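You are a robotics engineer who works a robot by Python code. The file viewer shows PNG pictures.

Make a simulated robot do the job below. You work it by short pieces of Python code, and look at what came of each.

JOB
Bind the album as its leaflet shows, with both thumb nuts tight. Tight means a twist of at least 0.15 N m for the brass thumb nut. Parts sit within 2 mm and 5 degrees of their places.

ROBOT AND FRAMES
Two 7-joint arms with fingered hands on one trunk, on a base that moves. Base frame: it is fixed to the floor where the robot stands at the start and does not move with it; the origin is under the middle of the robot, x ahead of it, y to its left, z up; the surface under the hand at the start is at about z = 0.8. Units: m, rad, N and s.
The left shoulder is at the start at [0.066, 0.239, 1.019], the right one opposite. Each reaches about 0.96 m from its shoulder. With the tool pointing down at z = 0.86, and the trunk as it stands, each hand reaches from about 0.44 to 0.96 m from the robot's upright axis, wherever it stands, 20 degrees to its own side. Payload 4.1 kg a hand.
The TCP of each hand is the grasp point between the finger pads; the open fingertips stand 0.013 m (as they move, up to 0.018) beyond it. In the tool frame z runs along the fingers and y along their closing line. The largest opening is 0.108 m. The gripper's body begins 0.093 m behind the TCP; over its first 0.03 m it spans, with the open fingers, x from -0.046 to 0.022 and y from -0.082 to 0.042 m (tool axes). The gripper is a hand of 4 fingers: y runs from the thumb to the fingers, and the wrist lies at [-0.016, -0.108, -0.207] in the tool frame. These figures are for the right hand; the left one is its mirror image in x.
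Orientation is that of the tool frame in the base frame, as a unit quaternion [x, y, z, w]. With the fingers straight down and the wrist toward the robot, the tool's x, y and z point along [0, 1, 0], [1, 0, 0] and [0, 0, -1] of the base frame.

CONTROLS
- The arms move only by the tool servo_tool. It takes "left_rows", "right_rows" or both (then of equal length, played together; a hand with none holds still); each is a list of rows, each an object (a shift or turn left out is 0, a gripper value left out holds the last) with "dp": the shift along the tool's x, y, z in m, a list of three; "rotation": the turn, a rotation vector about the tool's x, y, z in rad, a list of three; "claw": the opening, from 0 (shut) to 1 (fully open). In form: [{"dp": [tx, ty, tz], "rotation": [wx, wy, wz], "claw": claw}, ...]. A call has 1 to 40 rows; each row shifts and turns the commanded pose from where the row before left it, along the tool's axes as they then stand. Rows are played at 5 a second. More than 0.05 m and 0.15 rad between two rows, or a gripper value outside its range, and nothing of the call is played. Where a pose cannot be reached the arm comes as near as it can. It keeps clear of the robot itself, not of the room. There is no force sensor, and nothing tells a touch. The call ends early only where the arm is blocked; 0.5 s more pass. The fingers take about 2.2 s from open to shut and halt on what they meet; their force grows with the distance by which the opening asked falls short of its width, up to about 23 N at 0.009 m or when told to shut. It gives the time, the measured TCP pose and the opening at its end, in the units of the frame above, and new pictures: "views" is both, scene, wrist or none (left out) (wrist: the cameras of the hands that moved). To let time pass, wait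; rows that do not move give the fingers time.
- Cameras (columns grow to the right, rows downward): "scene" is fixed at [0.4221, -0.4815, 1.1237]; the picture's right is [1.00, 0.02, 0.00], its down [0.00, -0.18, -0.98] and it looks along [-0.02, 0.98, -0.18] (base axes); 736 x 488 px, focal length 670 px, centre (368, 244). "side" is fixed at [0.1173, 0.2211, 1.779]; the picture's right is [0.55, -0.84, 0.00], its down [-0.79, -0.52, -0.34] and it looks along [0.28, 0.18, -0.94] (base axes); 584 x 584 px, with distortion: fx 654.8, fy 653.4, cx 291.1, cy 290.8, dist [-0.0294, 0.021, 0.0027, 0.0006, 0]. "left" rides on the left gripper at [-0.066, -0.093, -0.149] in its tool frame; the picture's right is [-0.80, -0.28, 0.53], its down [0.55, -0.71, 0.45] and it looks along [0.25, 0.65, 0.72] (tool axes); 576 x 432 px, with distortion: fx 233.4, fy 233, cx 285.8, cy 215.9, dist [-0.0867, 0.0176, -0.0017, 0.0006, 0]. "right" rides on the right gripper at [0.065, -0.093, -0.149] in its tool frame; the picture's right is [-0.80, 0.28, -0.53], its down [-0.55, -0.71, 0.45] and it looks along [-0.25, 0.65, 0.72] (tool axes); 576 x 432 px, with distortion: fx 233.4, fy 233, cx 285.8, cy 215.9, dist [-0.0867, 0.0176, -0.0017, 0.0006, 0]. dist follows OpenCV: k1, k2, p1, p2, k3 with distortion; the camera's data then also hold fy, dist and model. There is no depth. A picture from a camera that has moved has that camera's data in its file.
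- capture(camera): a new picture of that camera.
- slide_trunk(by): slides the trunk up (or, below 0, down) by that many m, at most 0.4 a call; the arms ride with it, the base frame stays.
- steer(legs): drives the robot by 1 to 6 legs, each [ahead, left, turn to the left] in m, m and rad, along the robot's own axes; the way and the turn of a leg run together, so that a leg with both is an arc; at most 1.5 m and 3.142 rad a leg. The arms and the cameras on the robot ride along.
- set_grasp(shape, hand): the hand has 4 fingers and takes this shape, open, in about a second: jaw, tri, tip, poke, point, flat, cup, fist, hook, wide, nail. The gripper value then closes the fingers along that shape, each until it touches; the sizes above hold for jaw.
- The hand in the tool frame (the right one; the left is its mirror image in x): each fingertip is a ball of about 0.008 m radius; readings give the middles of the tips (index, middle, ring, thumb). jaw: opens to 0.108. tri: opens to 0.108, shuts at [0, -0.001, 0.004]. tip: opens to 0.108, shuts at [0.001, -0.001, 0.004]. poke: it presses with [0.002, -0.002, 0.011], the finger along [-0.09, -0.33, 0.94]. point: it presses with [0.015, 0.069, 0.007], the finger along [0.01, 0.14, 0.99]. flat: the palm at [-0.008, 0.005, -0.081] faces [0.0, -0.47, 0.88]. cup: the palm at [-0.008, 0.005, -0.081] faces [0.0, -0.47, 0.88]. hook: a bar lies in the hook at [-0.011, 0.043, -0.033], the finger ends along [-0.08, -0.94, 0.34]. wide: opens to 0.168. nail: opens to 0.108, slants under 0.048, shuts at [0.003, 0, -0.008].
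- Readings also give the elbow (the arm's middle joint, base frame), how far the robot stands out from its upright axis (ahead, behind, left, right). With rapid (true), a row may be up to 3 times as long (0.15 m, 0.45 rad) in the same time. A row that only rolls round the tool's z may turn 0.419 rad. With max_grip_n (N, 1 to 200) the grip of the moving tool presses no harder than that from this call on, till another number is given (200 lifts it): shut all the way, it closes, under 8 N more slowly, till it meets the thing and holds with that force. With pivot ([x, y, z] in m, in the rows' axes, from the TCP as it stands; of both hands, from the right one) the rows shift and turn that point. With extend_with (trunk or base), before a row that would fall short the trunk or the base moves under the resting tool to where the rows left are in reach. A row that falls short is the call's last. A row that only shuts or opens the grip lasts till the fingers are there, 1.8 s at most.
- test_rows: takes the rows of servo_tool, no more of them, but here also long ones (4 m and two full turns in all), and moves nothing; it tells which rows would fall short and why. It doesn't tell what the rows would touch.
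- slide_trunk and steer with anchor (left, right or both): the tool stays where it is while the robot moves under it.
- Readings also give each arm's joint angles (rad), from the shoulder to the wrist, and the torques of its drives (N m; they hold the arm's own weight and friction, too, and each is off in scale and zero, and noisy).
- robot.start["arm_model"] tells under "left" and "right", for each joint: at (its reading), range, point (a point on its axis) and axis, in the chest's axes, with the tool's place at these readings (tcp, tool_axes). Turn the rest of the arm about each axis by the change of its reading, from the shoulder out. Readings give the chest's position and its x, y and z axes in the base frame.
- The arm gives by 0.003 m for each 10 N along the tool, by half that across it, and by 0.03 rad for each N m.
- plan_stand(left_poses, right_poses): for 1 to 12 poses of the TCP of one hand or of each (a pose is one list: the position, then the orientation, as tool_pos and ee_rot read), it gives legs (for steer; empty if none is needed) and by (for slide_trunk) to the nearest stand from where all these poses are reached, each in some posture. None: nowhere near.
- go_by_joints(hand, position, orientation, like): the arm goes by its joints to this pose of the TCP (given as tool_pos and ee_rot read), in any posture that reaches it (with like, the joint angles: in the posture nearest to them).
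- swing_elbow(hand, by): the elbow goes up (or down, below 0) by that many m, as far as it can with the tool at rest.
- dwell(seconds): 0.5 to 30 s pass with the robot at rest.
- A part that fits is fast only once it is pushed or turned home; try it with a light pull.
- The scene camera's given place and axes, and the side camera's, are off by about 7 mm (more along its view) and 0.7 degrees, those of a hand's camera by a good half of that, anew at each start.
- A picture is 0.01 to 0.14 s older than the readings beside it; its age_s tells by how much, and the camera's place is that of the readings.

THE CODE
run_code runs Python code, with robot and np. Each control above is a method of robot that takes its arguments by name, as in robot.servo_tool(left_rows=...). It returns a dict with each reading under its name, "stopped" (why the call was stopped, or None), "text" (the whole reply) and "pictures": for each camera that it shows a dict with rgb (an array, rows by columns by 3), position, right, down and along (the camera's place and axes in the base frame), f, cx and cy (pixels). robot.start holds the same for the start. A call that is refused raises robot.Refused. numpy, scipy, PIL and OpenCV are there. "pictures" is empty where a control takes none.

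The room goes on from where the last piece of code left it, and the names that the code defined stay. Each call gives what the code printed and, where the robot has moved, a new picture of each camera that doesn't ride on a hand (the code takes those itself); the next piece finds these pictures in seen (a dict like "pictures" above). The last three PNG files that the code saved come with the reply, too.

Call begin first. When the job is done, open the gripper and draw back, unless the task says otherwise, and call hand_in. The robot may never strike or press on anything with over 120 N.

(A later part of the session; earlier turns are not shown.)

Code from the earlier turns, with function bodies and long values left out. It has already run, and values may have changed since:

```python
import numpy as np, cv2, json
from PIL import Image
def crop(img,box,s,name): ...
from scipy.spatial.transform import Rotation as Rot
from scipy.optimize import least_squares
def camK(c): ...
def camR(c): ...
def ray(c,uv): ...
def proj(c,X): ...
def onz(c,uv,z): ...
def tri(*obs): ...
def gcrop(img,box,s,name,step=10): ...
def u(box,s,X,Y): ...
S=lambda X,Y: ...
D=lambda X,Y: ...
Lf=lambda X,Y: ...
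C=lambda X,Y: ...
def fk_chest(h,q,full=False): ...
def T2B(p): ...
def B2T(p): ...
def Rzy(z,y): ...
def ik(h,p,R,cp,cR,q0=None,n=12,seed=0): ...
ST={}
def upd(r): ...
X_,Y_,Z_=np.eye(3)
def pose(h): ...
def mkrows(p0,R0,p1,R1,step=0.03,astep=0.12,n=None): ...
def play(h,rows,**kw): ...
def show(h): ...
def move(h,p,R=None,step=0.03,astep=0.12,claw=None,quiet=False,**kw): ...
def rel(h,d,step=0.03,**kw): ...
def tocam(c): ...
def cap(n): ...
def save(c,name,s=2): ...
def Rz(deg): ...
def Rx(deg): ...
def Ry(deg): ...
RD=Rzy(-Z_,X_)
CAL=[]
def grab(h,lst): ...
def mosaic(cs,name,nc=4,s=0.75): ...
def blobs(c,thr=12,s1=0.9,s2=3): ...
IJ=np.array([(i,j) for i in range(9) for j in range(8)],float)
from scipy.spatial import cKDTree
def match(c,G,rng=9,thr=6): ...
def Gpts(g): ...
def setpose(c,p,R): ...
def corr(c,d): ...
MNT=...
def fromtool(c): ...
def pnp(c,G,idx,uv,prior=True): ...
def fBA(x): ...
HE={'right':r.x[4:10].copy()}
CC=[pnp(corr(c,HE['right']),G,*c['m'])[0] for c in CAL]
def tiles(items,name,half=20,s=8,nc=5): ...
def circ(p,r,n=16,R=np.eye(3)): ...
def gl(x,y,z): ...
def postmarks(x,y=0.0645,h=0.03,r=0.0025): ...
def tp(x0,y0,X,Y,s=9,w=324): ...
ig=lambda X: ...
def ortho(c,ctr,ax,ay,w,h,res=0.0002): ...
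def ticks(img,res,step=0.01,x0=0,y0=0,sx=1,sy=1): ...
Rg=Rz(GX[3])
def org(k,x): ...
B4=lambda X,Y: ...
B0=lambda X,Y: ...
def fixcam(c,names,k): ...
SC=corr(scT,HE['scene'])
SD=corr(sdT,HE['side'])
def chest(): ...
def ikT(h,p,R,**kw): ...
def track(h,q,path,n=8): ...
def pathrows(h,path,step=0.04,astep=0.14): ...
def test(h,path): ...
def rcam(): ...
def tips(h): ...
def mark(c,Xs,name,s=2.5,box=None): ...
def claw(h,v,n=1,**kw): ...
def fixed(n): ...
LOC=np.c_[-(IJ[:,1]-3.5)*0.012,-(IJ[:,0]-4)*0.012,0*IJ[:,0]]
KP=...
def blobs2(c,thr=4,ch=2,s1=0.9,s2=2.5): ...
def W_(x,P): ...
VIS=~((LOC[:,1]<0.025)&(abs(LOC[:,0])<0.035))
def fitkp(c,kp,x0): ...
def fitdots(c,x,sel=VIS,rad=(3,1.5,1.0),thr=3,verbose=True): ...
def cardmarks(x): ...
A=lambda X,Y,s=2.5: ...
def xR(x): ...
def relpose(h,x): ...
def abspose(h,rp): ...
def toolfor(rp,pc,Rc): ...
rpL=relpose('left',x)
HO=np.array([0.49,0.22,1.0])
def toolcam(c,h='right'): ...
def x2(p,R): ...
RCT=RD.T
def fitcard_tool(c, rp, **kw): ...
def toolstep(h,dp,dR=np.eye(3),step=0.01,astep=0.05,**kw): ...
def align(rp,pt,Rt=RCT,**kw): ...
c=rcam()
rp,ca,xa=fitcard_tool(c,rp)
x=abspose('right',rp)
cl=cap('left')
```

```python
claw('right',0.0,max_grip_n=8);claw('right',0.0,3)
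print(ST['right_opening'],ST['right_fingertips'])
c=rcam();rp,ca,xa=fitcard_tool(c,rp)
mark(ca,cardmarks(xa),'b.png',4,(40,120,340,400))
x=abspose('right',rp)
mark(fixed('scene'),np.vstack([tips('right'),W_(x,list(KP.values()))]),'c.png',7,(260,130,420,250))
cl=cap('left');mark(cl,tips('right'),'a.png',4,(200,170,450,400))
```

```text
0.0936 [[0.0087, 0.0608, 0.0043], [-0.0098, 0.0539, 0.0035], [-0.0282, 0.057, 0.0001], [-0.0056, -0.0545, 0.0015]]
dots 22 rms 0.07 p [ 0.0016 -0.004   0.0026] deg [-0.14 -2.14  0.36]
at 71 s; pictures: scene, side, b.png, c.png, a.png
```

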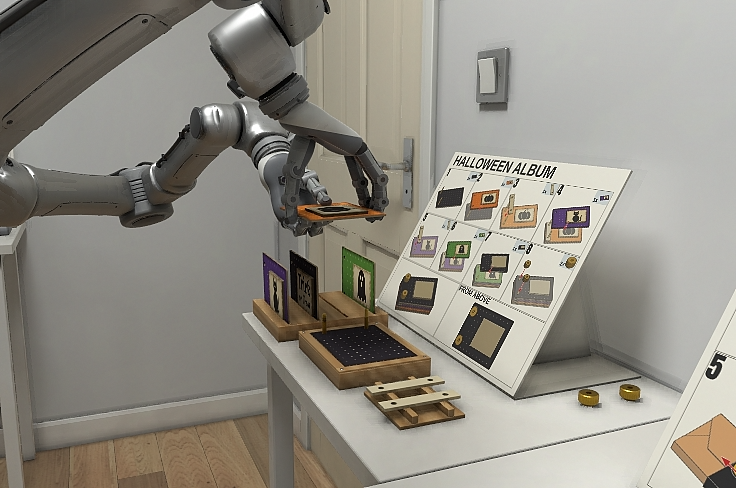

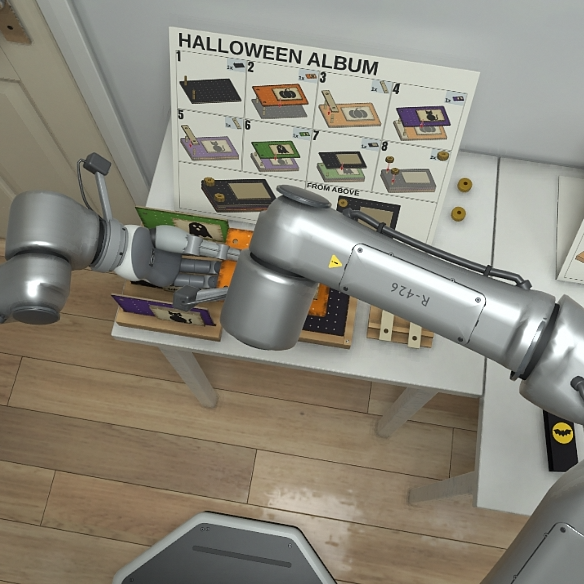

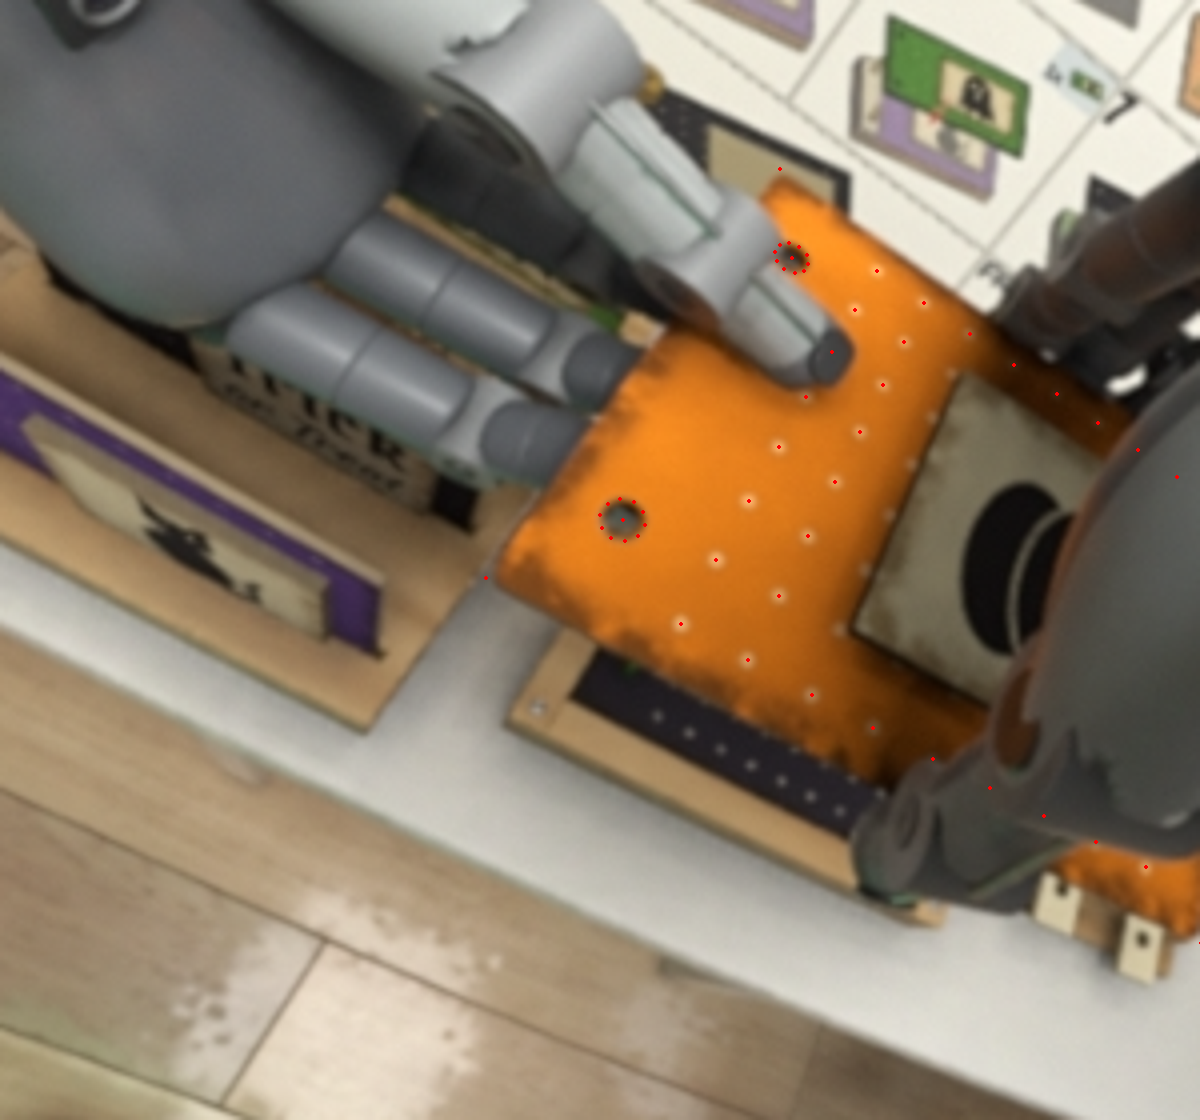

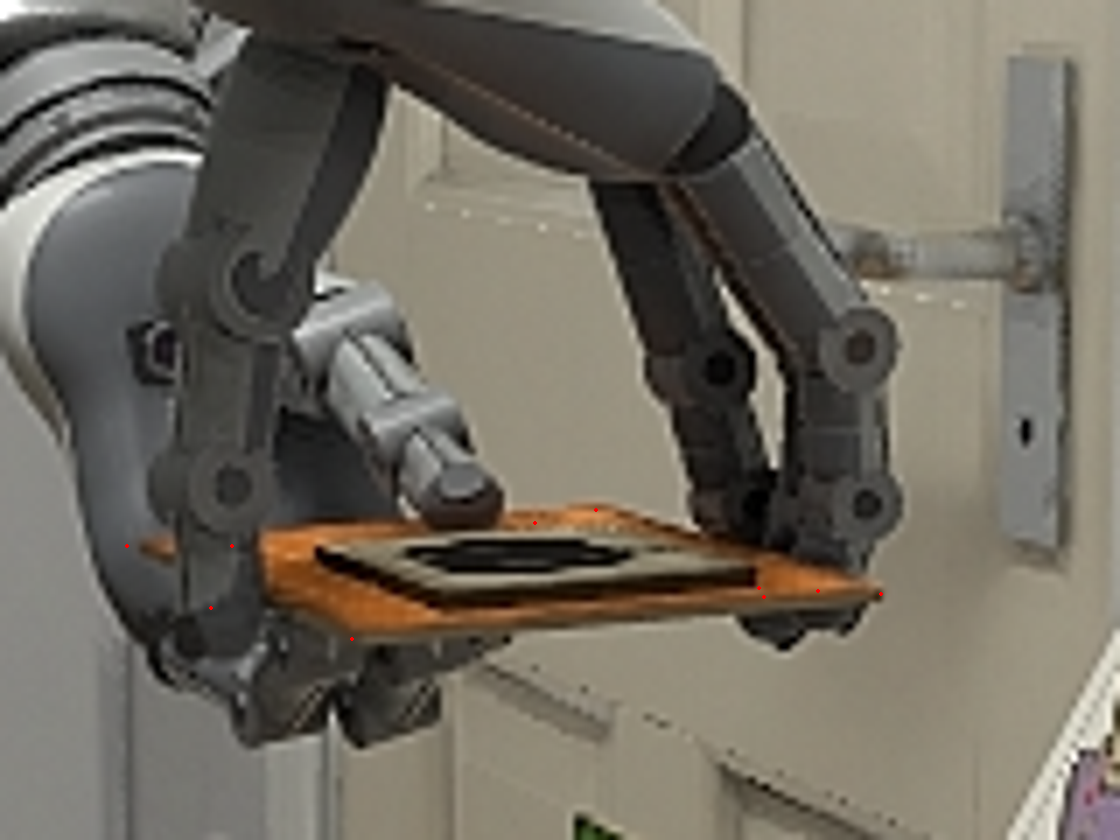

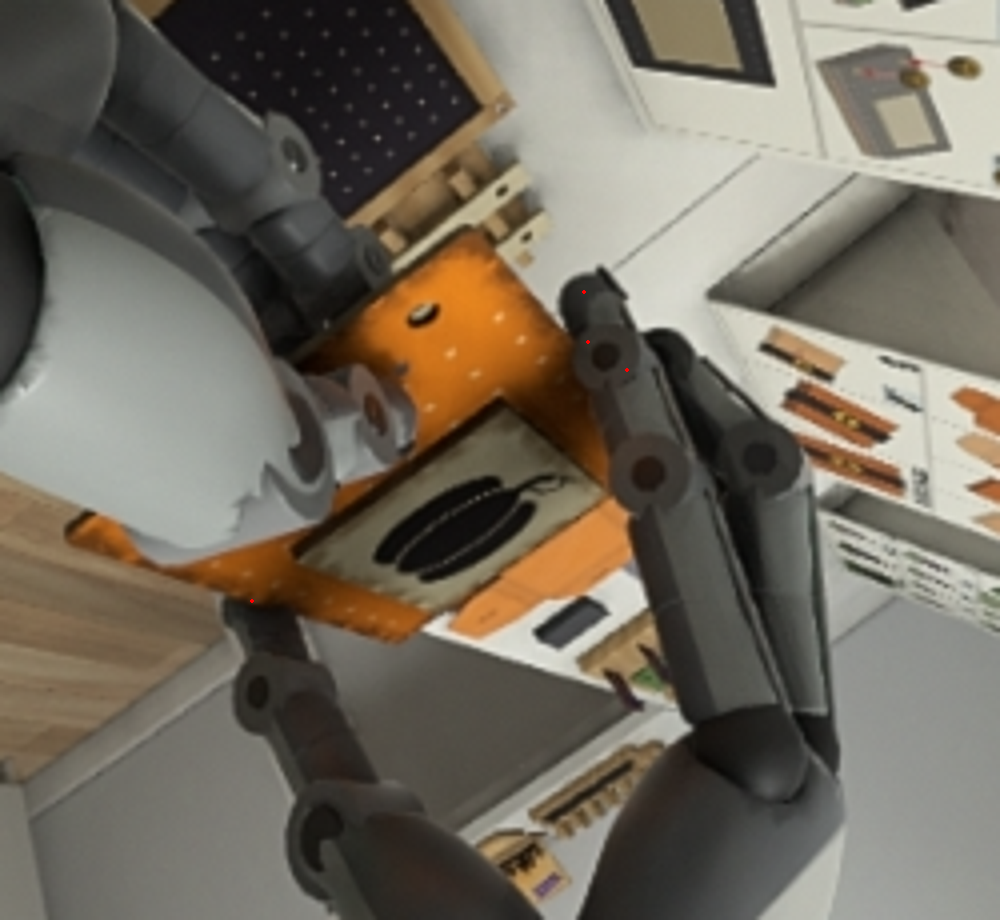

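```python
claw('left',0.1);claw('left',0.2,2)
print(ST['right_opening'],ST['right_fingertips'],ST['left_opening'])
c=rcam();rp,ca,xa=fitcard_tool(c,rp,rad=(4,2,1))
upd(robot.dwell(seconds=2))
c=rcam();rp,ca,xa=fitcard_tool(c,rp,rad=(4,2,1))
x=abspose('right',rp)
mark(fixed('scene'),np.vstack([tips('right'),W_(x,list(KP.values()))]),'c.png',6,(260,130,420,250))
```

```text
0.0927 [[0.0088, 0.0603, 0.0042], [-0.0098, 0.0539, 0.0035], [-0.0277, 0.0576, 0.0011], [-0.0056, -0.0545, 0.0015]] 0.0193
dots 22 rms 0.16 p [ 0.0018 -0.0039  0.0029] deg [-0.48 -2.56  0.19]
dots 23 rms 0.21 p [ 0.002  -0.0037  0.0034] deg [ 0.2  -3.06  0.44]
at 76 s; pictures: scene, side, c.png
```

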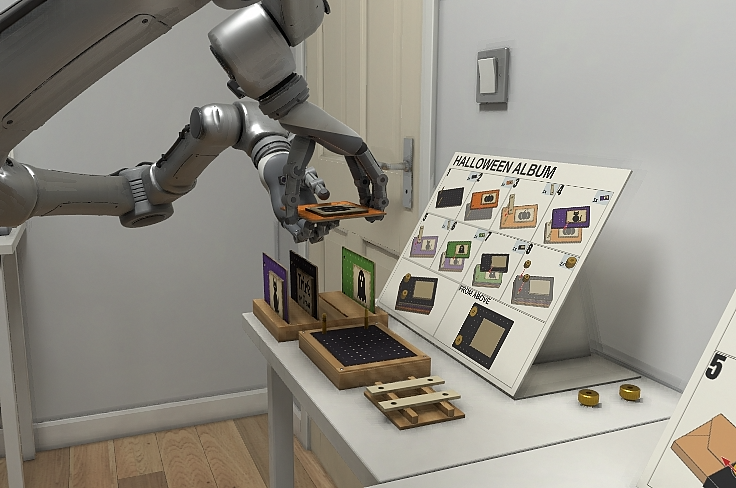

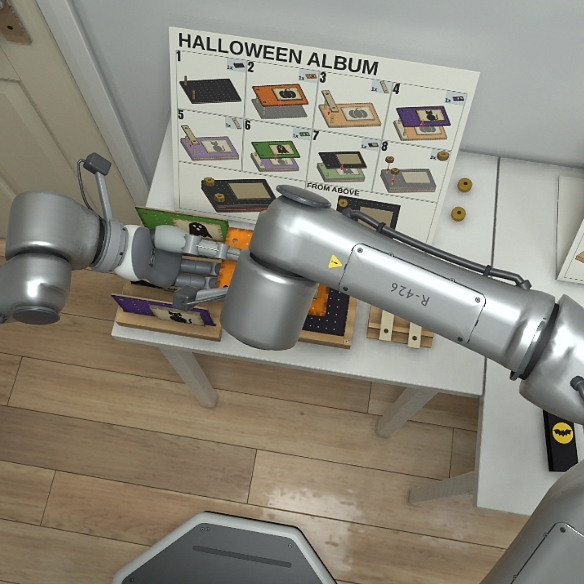

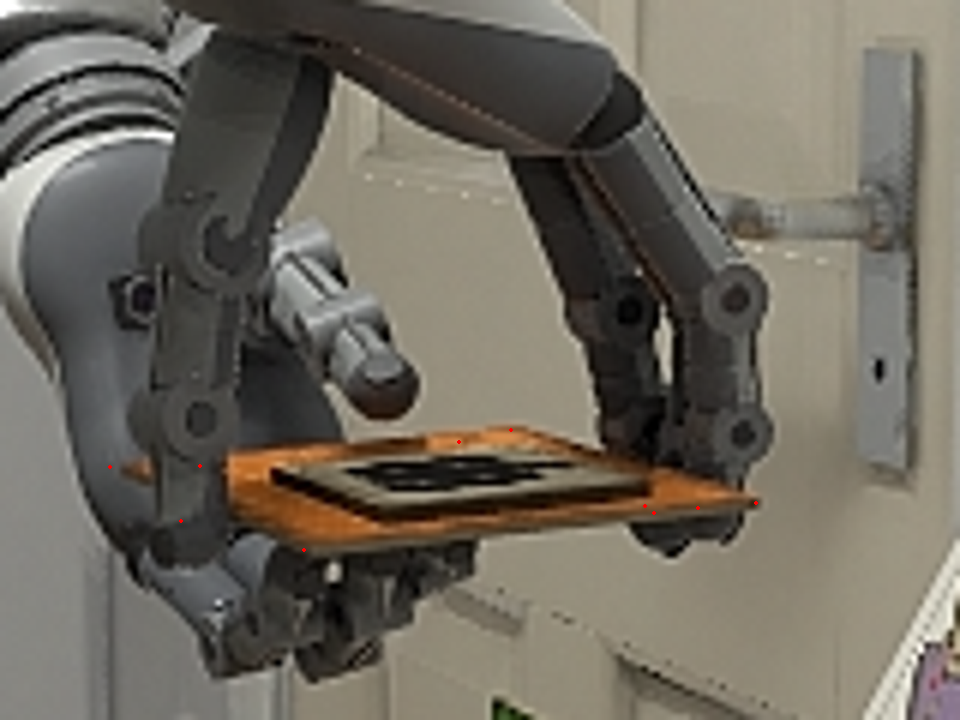

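```python
rel('left',[0,0.04,0],step=0.01);rel('left',[0,0.12,0.02],step=0.03)
# leaflet plane
la=tri((SC,(455,152)),(SD,(169,27)))[0];lb=tri((SC,(631,170)),(SD,(479.5,72)))[0];lc=tri((SC,(513,398)),(SD,(429,252)))[0]
lax=(lb-la)/np.linalg.norm(lb-la);lay=lc-lb;lay-=lax*(lay@lax);lay/=np.linalg.norm(lay);lctr=(la+lc)/2
print(la,lb,lc,lax,lay)
RES=0.0007
def gray(im): return cv2.cvtColor(im,cv2.COLOR_RGB2GRAY).astype(np.float32)
def patch(c,X,ax,ay,half,res=RES): return gray(ortho(c,X,ax,ay,(2*half+1)*res+1e-9,(2*half+1)*res+1e-9,res))
def ncc(ref,c,X,ax,ay,hp=12,hs=6,res=RES):
    uv=proj(c,X)[0]
    if not(12<uv[0]<564 and 12<uv[1]<420) or (X-c['position'])@c['along']<0.05: return None
    cur=patch(c,X,ax,ay,hp+hs,res);m=cv2.matchTemplate(cur,ref,cv2.TM_CCOEFF_NORMED)
    y,x=np.unravel_index(m.argmax(),m.shape)
    if not(0<x<2*hs and 0<y<2*hs): return None
    Hh=np.array([[2*m[y,x]-m[y,x+1]-m[y,x-1],0],[0,2*m[y,x]-m[y+1,x]-m[y-1,x]]]);Hh[0,1]=Hh[1,0]=-(m[y+1,x+1]+m[y-1,x-1]-m[y+1,x-1]-m[y-1,x+1])/4
    if np.linalg.eigvalsh(Hh)[0]<0.004: return None
    d=np.linalg.solve(Hh,[(m[y,x+1]-m[y,x-1])/2,(m[y+1,x]-m[y-1,x])/2])
    return m[y,x],proj(c,X+(x+d[0]-hs)*res*ax+(y+d[1]-hs)*res*ay)[0]
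def onplane(c,uv,p,n):
    o,v=ray(c,uv);return o+v*((p-o)@n)/(v@n)
ln=np.cross(lax,lay);ref=CC[13]
O=ortho(ref,lctr,lax,lay,0.44,0.32,RES);Image.fromarray(O).save('a.png')
cs=cv2.goodFeaturesToTrack(gray(O),220,0.02,12,blockSize=9)[:,0]
MAP=[]
for a,b in cs:
    X=lctr+(a+.5-O.shape[1]/2)*RES*lax+(b+.5-O.shape[0]/2)*RES*lay
    uv=proj(ref,X)[0]
    if not(15<uv[0]<560 and 15<uv[1]<420):continue
    rp_=patch(ref,X,lax,lay,12);ob=[(ref,uv)]
    for k in(0,1,2,3,4,6,7,8,9,10,11,12):
        m=ncc(rp_,CC[k],X,lax,lay,hs=8)
        if m and m[0]>0.9: ob.append((CC[k],m[1]))
    if len(ob)>=7:
        Xn,e=tri(*ob)
        if max(e)<0.0012: MAP.append((Xn,lax,lay))
M=np.array([m[0] for m in MAP]);print(len(M),((M-lctr)@ln).mean(),((M-lctr)@ln).std())
cm=M.mean(0);ln2=np.linalg.svd(M-cm)[2][2];print(ln2,((M-cm)@ln2).std())
mark(ref,M,'b.png',2)
```

```text
[0.792  0.424  1.0644] [0.7884 0.0053 1.0648] [0.6393 0.0057 0.8028] [-0.0085 -1.      0.001 ] [-0.4949  0.0034 -0.8689]
133 -0.000236404619974839 0.0007351113419062958
[-0.8639  0.0093  0.5035] 0.00034133173343299625
at 79 s; pictures: scene, side, a.png, b.png
```

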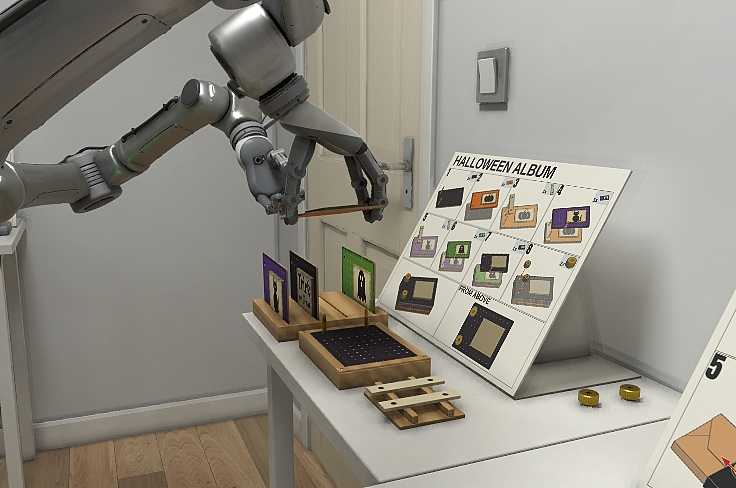

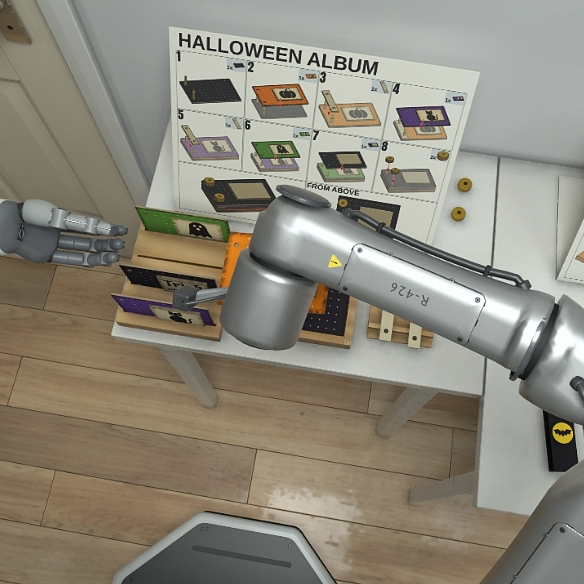

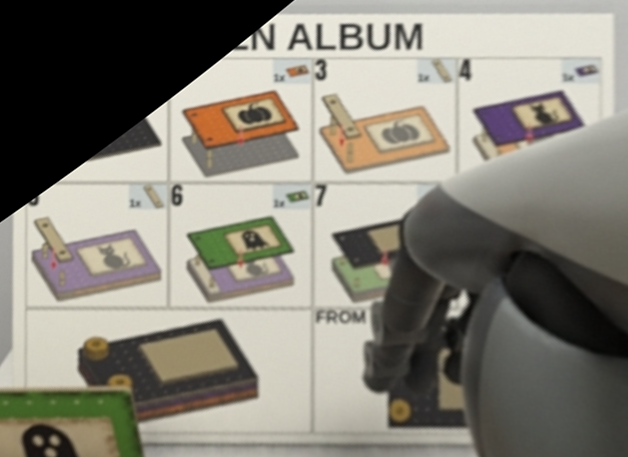

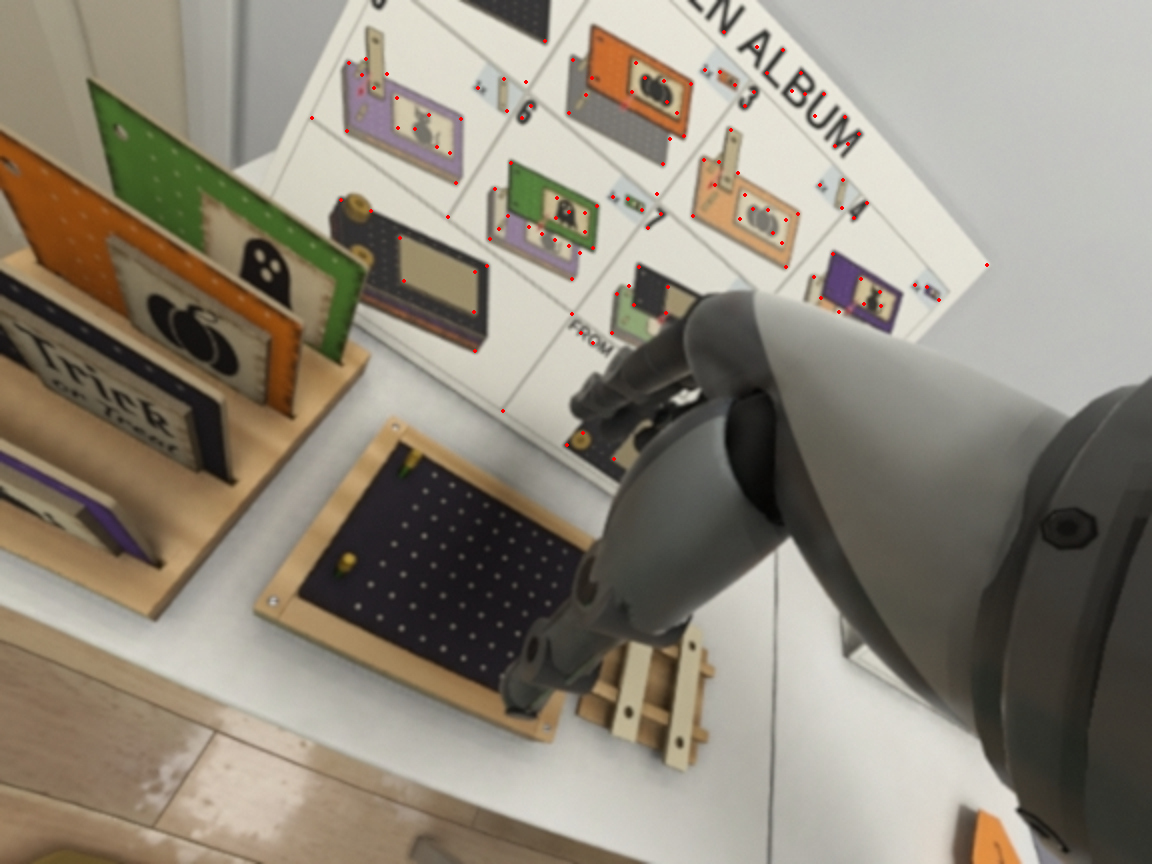

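```python
ln2=ln2*np.sign(ln2@ln);lax=lax-ln2*(lax@ln2);lax/=np.linalg.norm(lax);lay=np.cross(ln2,lax)
MAPX=[]
for X,_,_ in MAP:
    Xp=onplane(ref,proj(ref,X)[0],cm,ln2);MAPX.append((Xp,lax,lay,patch(ref,Xp,lax,lay,12),RES,12))
# near features on the jig's top
for loc in [(-0.0565,0.082),(0.0565,0.082),(0.0565,-0.0703),(-0.0565,-0.0703)]:
    X=gl(loc[0],loc[1],0.0002);MAPX.append((X,-Y_,-X_,patch(CC[2] if loc[1]>0 else CC[10],X,-Y_,-X_,11,0.0005),0.0005,11))
def locate(c,verbose=True,extra=None):
    c0=c
    for it in range(2):
        Xs=[];uv=[];w=[]
        for X,ax,ay,pt,res,hp in MAPX:
            m=ncc(pt,c,X,ax,ay,hp=hp,hs=6 if it==0 else 3,res=res)
            if m and m[0]>0.86: Xs.append(X);uv.append(m[1]);w.append(1 if res==RES else 2.5)
        Xs=np.array(Xs);uv=np.array(uv);w=np.array(w)
        def f(d): return np.r_[((proj(corr(c0,d),Xs)-uv)*w[:,None]).ravel()/0.3,d[:3]/0.001,d[3:]/0.003]
        r=least_squares(f,np.zeros(6),loss='soft_l1',x_scale=1e-3);c=corr(c0,r.x)
    if verbose: print('locate n',len(Xs),'near',(w>1).sum(),'rms',round(np.median(abs(r.fun[:-6]))*0.3,2),'shift',(camR(c)@r.x[:3]*1e3).round(1),np.degrees(r.x[3:]).round(2))
    return c
PN=gl(-0.032,0.064,0.029);PF=gl(0.032,0.064,0.029)
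for k in(1,2,3,4,7,9):
    c2=locate(corr(CAL[k],HE['right']));print(((PN-c2['position'])@camR(c2)@camR(CC[k]).T+CC[k]['position']-PN)*1e3)
c=rcam();rp,ca,xa=fitcard_tool(c,rp,rad=(4,2,1));print(ST['right_opening'],ST['right_fingertips'])
mark(ca,cardmarks(xa),'b.png',4,(40,120,340,400))
x=abspose('right',rp)
mark(fixed('scene'),np.vstack([tips('right'),W_(x,list(KP.values()))]),'c.png',6,(260,130,420,250))
```

```text
locate n 118 near 2 rms 0.03 shift [0.6 0.4 1.2] [-0.15 -0.11  0.02]
[ 0.2223 -0.1088 -0.572 ]
locate n 89 near 3 rms 0.03 shift [-0.   0.2 -0.3] [ 0.06 -0.09  0.08]
[ 0.0481 -0.018   0.1397]
locate n 93 near 1 rms 0.03 shift [0.4 0.  1.1] [ 0.   -0.07  0.04]
[ 0.1175 -0.2332 -0.1513]
locate n 60 near 0 rms 0.03 shift [ 0.5  0.5 -0.4] [-0.04  0.05  0.08]
[-0.0168 -0.0409 -0.0257]
locate n 103 near 0 rms 0.04 shift [-0.4  0.1 -0.2] [-0.02  0.04 -0.04]
[ 0.1373 -0.126  -0.7983]
locate n 123 near 3 rms 0.04 shift [-0.2  0.4 -0.7] [-0.01 -0.05  0.02]
[ 0.1546  0.1012 -0.1903]
dots 15 rms 0.34 p [ 0.0033 -0.0044 -0.0025] deg [-7.4  -6.68  0.82]
0.0967 [[0.0092, 0.0598, 0.0039], [-0.0087, 0.0538, 0.0048], [-0.0265, 0.0549, -0.0002], [-0.0053, -0.0543, 0.0034]]
at 79 s; pictures: b.png, c.png
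```

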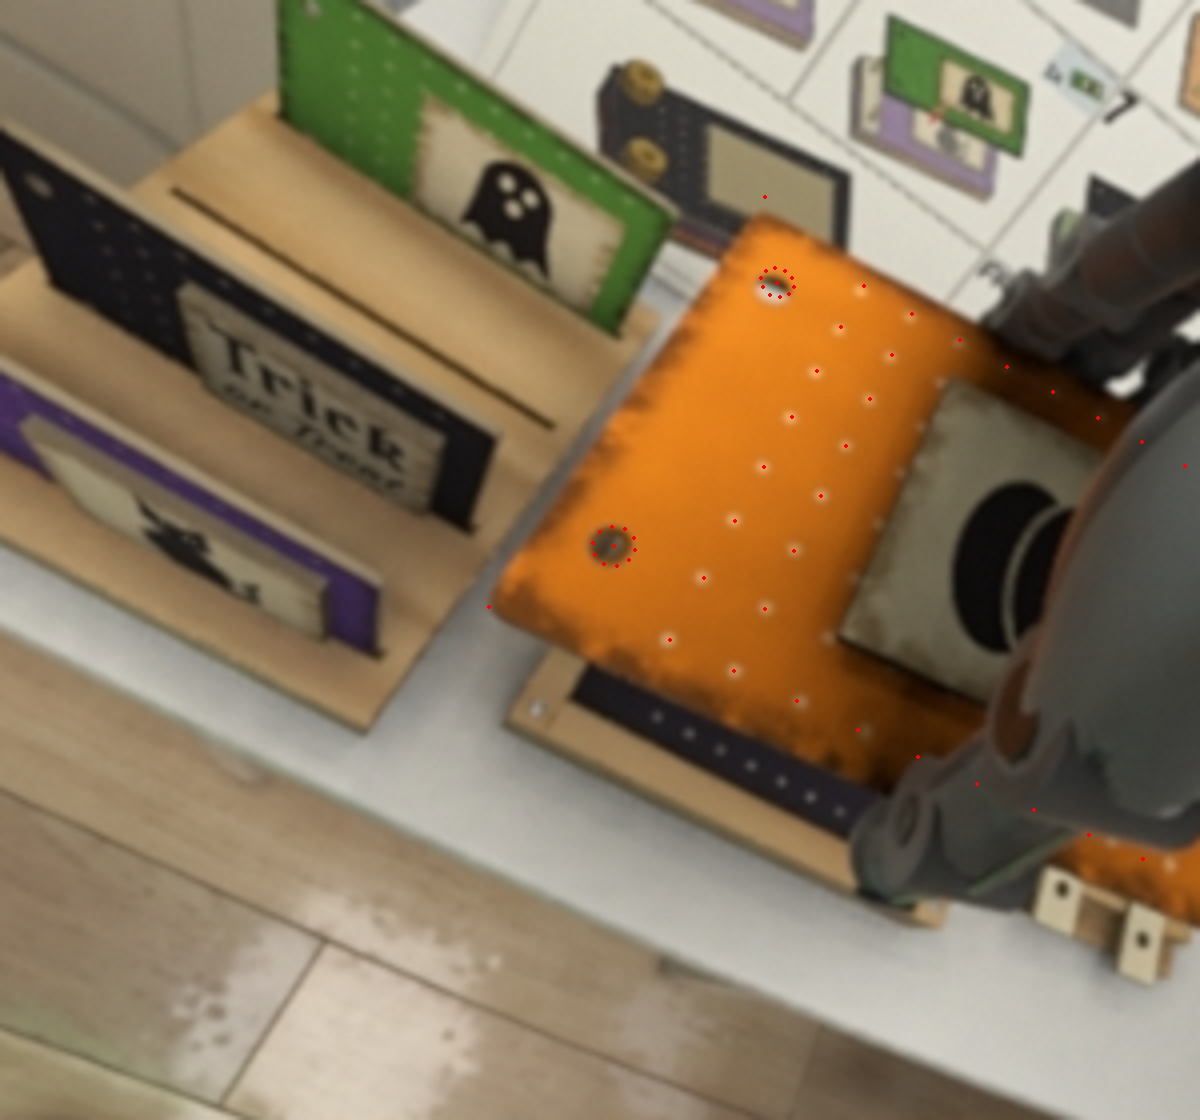

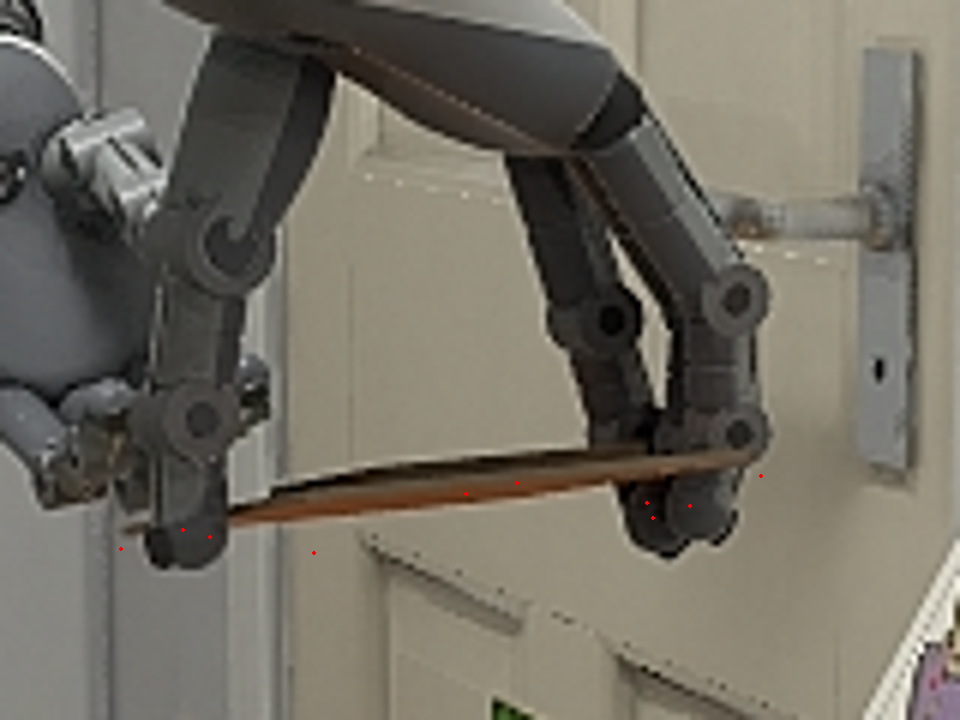

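```python
def refit(c,rp,n=40,verbose=True):
    ct=toolcam(c);ca=setpose(ct,RD@ct['position'],RD@camR(ct));x0=x2(RD@rp[0],RD@rp[1])
    b=blobs2(ca,3);t=cKDTree(b);L=LOC[VIS];rs=np.random.RandomState(0);best=(-1,None)
    for k in range(n):
        x=x0+(rs.randn(6)*[.001,.001,.002,.07,.04,.015] if k else 0)
        try: x=fitdots(ca,x,rad=(4,2,1,0.6),verbose=False)
        except Exception: continue
        d,i=t.query(proj(ca,W_(x,L)));s=np.maximum(0,1-d/0.7).sum()-np.linalg.norm(x[:2]-x0[:2])*500
        if s>best[0]:best=(s,x)
    x=fitdots(ca,best[1],rad=(0.7,),verbose=verbose);return (RD.T@x[:3],RD.T@xR(x)),ca,x
rp,ca,xa=refit(c,rp)
mark(ca,cardmarks(xa),'b.png',4,(40,120,340,400))
for i in range(2):
    upd(robot.dwell(seconds=0.5));c=rcam();rp,ca,xa=refit(c,rp,8);print(ST['time'],ST['right_opening'],ST['right_fingertips'])
```

```text
dots 24 rms 0.09 p [ 0.0013 -0.0036  0.0024] deg [-10.1   -2.75   0.4 ]
dots 24 rms 0.11 p [ 0.0013 -0.0036  0.0025] deg [-10.69  -2.76   0.41]
79.7 0.0965 [[0.0092, 0.0598, 0.0039], [-0.0092, 0.0525, 0.0052], [-0.0265, 0.0549, -0.0002], [-0.0053, -0.0543, 0.0034]]
dots 24 rms 0.1 p [ 0.0013 -0.0036  0.0024] deg [-10.71  -2.9    0.33]
80.2 0.0965 [[0.0092, 0.0598, 0.0039], [-0.0092, 0.0525, 0.0052], [-0.0265, 0.0549, -0.0002], [-0.0053, -0.0543, 0.0034]]
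at 80 s; pictures: scene, side, b.png
```

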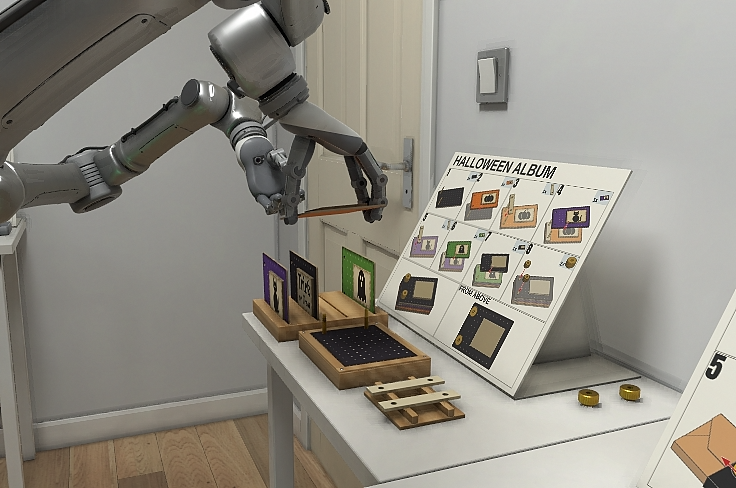

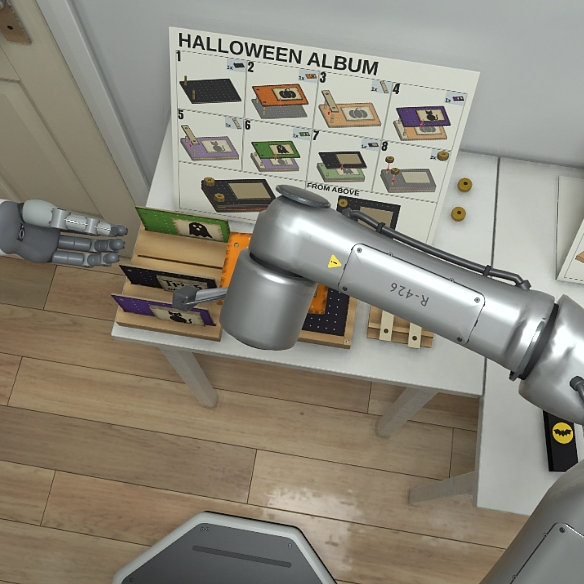

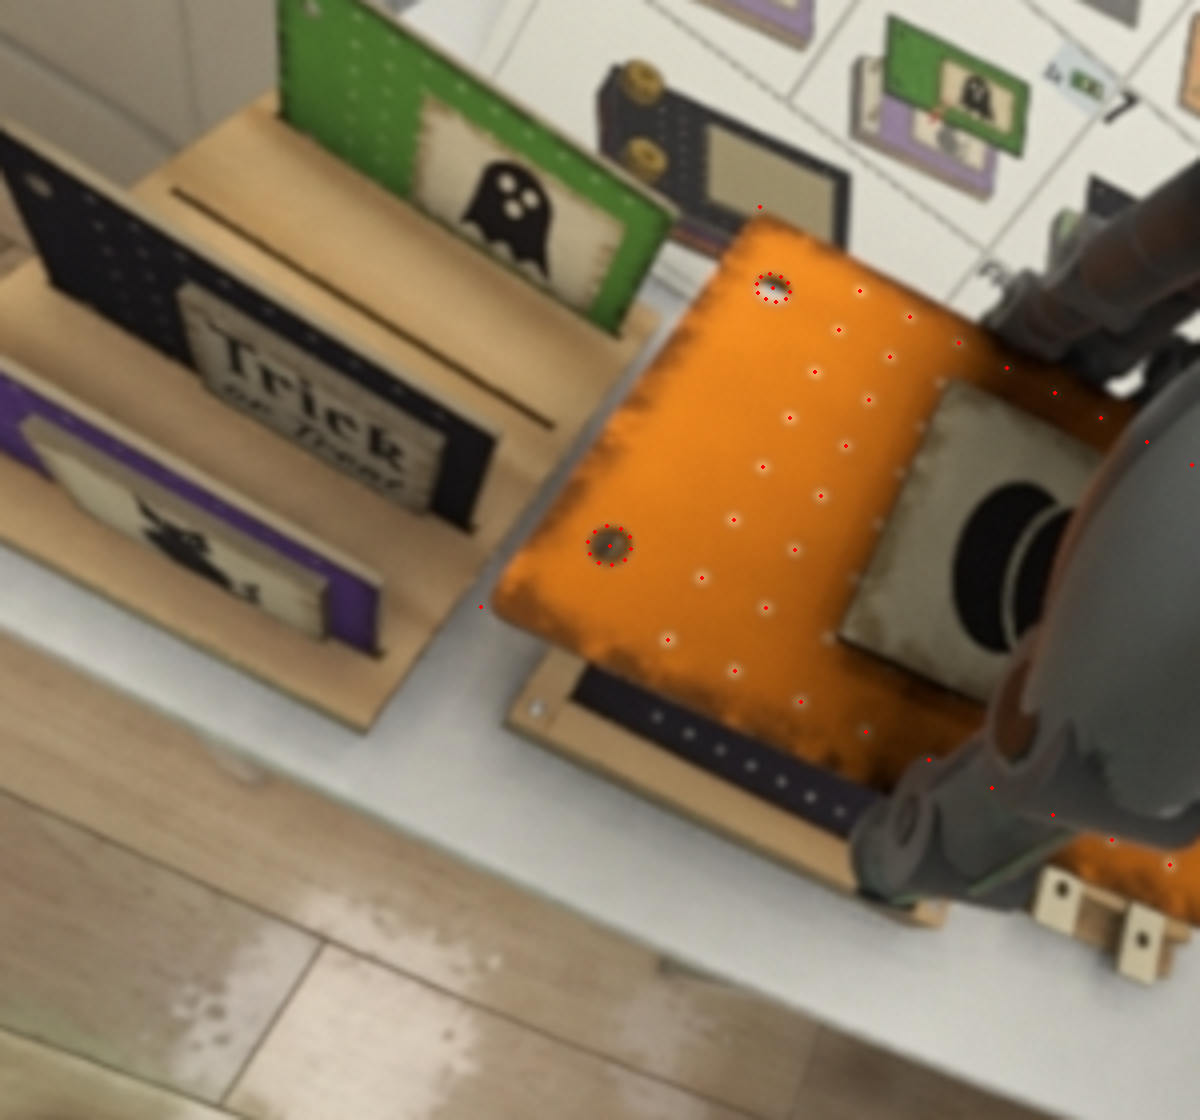

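```python
PM=(PN+PF)/2
def cardtarget(h,tilt=-4):
    # card pose with the middle of its holes (top face) h above the post tops
    R=Rg@Rx(tilt);return PM+[0,0,h]-R@np.array([0,0.064,0]),R
def vtool(c):
    ct=toolcam(c);R=camR(c)@camR(ct).T;return c['position']-R@ct['position'],R
def measure(rp,n=6):
    c=locate(rcam());rp,ca,xa=refit(c,rp,n);p,R=vtool(c);x=x2(p+R@rp[0],R@rp[1])
    print(' hN-PN',((W_(x,KP['hN'])[0]-PN)*1e3).round(2),'hF-PF',((W_(x,KP['hF'])[0]-PF)*1e3).round(2),'deg',np.degrees(x[3:]).round(1))
    return c,rp,x
def goto_v(c,pt,Rt,**kw):
    p,R=vtool(c);return toolstep('right',R.T@(pt-p),R.T@Rt,**kw)
def holeview(c,x,name='a.png'):
    it=[(c,proj(c,W_(x,KP[k]))[0],proj(c,np.vstack([circ(W_(x,KP[k])[0],0.0035,12,xR(x)),circ(Pp,0.0025,8),Pp]))) for k,Pp in(('hN',PN),('hF',PF))]
    s=fixed('scene');it+=[(s,proj(s,Pp)[0],proj(s,[Pp])) for Pp in(PN,PF)]
    tiles(it,name,half=20,s=10,nc=4)
move('right',*toolfor(rp,*cardtarget(0.05)),step=0.015,astep=0.04)
move('right',*toolfor(rp,*cardtarget(0.014)),step=0.01)
c,rp,x=measure(rp)
holeview(c,x);mark(c,cardmarks(x),'b.png',4,(40,120,340,400))
```

```text
right at [0.5212 0.1895 0.904 ] err mm [ 0.8 -1.2 -0.6] deg [-0.08  0.17  0.06]
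right at [0.5216 0.1918 0.8697] err mm [1.2 1.2 1.1] deg [0.08 0.13 0.15]
locate n 83 near 1 rms 0.04 shift [ 0.8 -0.1  1.6] [-0.17 -0.13  0.02]
dots 23 rms 0.07 p [ 0.0015 -0.0035  0.0026] deg [-12.7   -3.07   0.42]
 hN-PN [ 1.22  0.72 13.08] hF-PF [ 1.22  0.96 12.9 ] deg [-6.   0.1  0.6]
at 83 s; pictures: scene, side, a.png, b.png
```

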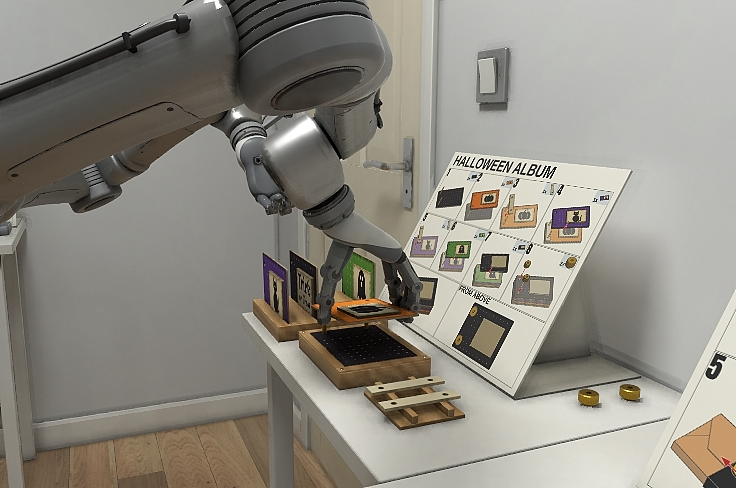

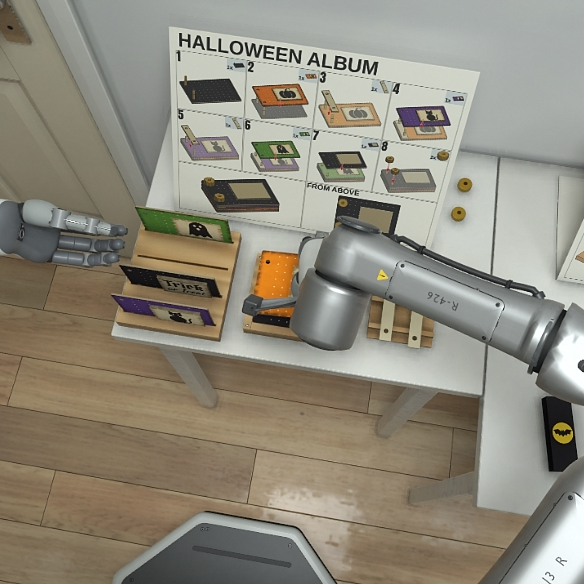

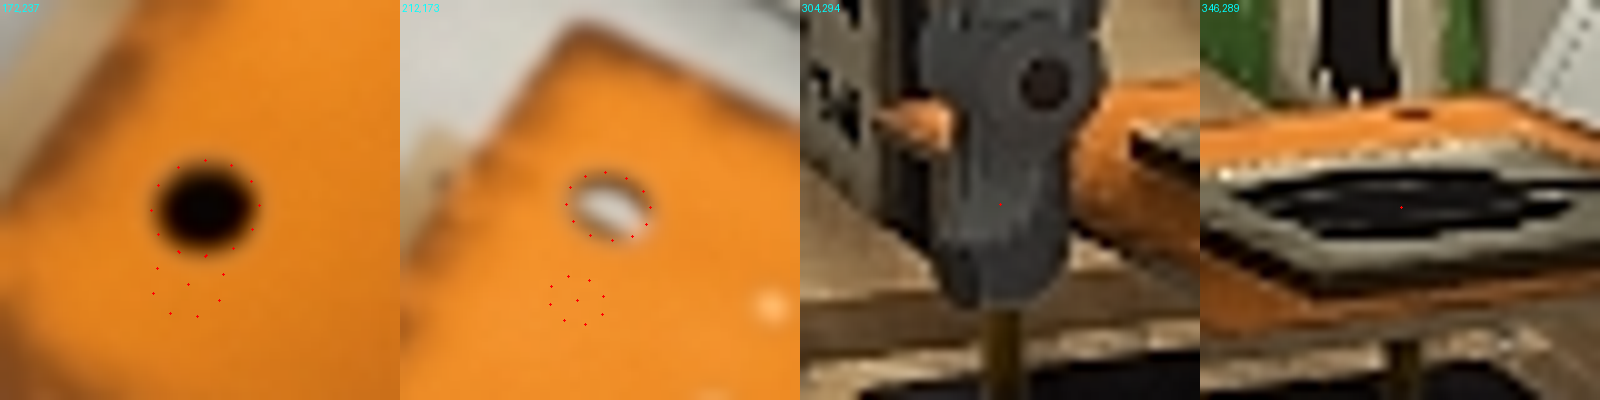

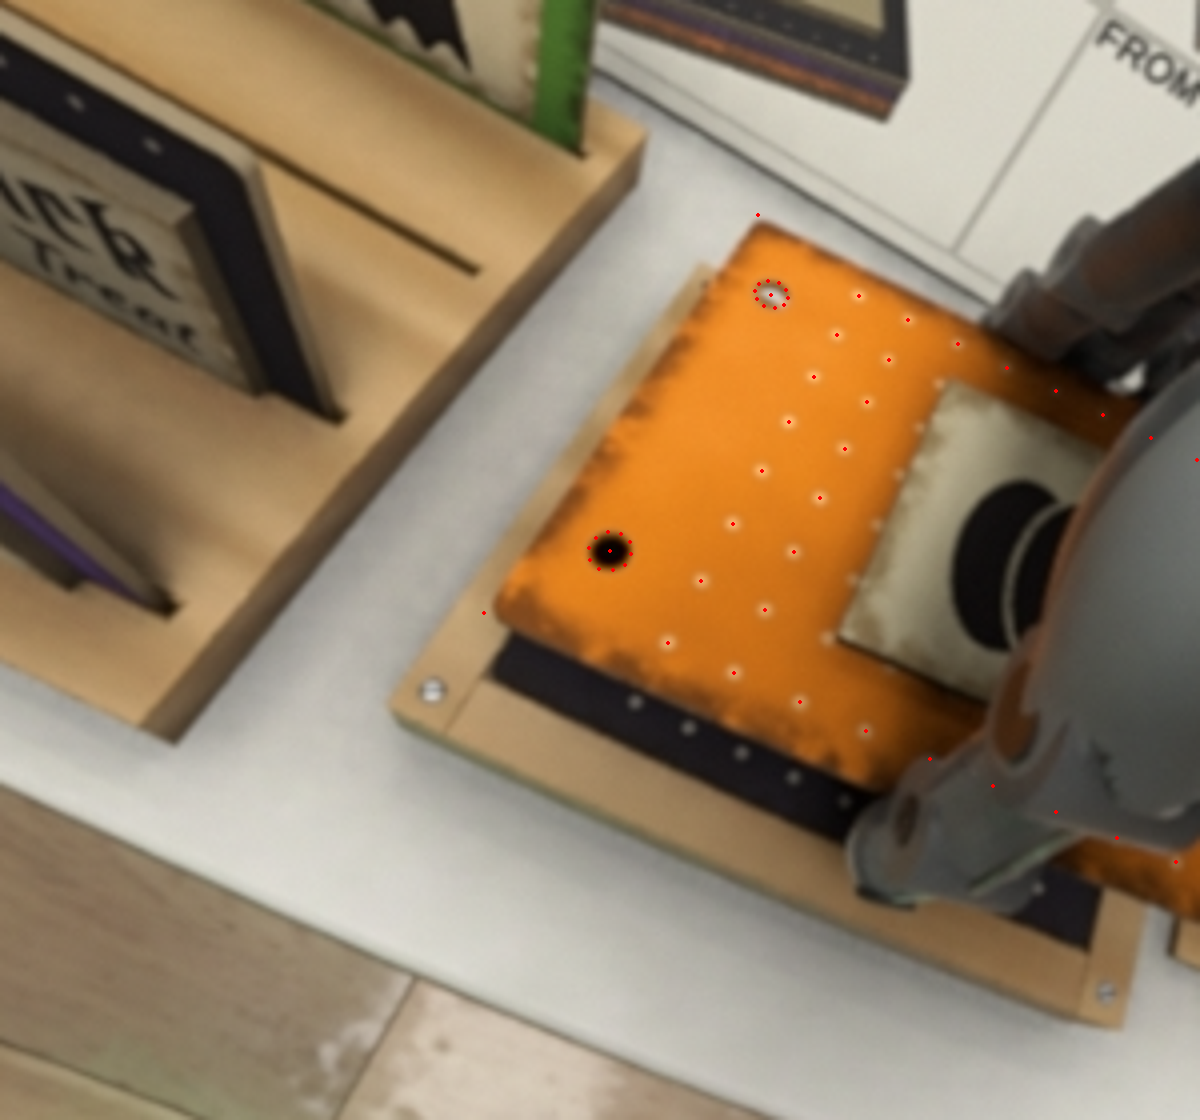

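```python
goto_v(c,*toolfor(rp,*cardtarget(0.0045,-5)))
c,rp,x=measure(rp)
holeview(c,x)
```

```text
locate n 80 near 1 rms 0.05 shift [0.9 0.5 2.1] [-0.34 -0.17 -0.05]
dots 23 rms 0.07 p [ 0.0015 -0.0036  0.0025] deg [-12.69  -3.01   0.34]
 hN-PN [-0.37  0.76  5.17] hF-PF [-0.37  0.87  5.25] deg [-4.9 -0.1  0.4]
at 84 s; pictures: scene, side, a.png
```

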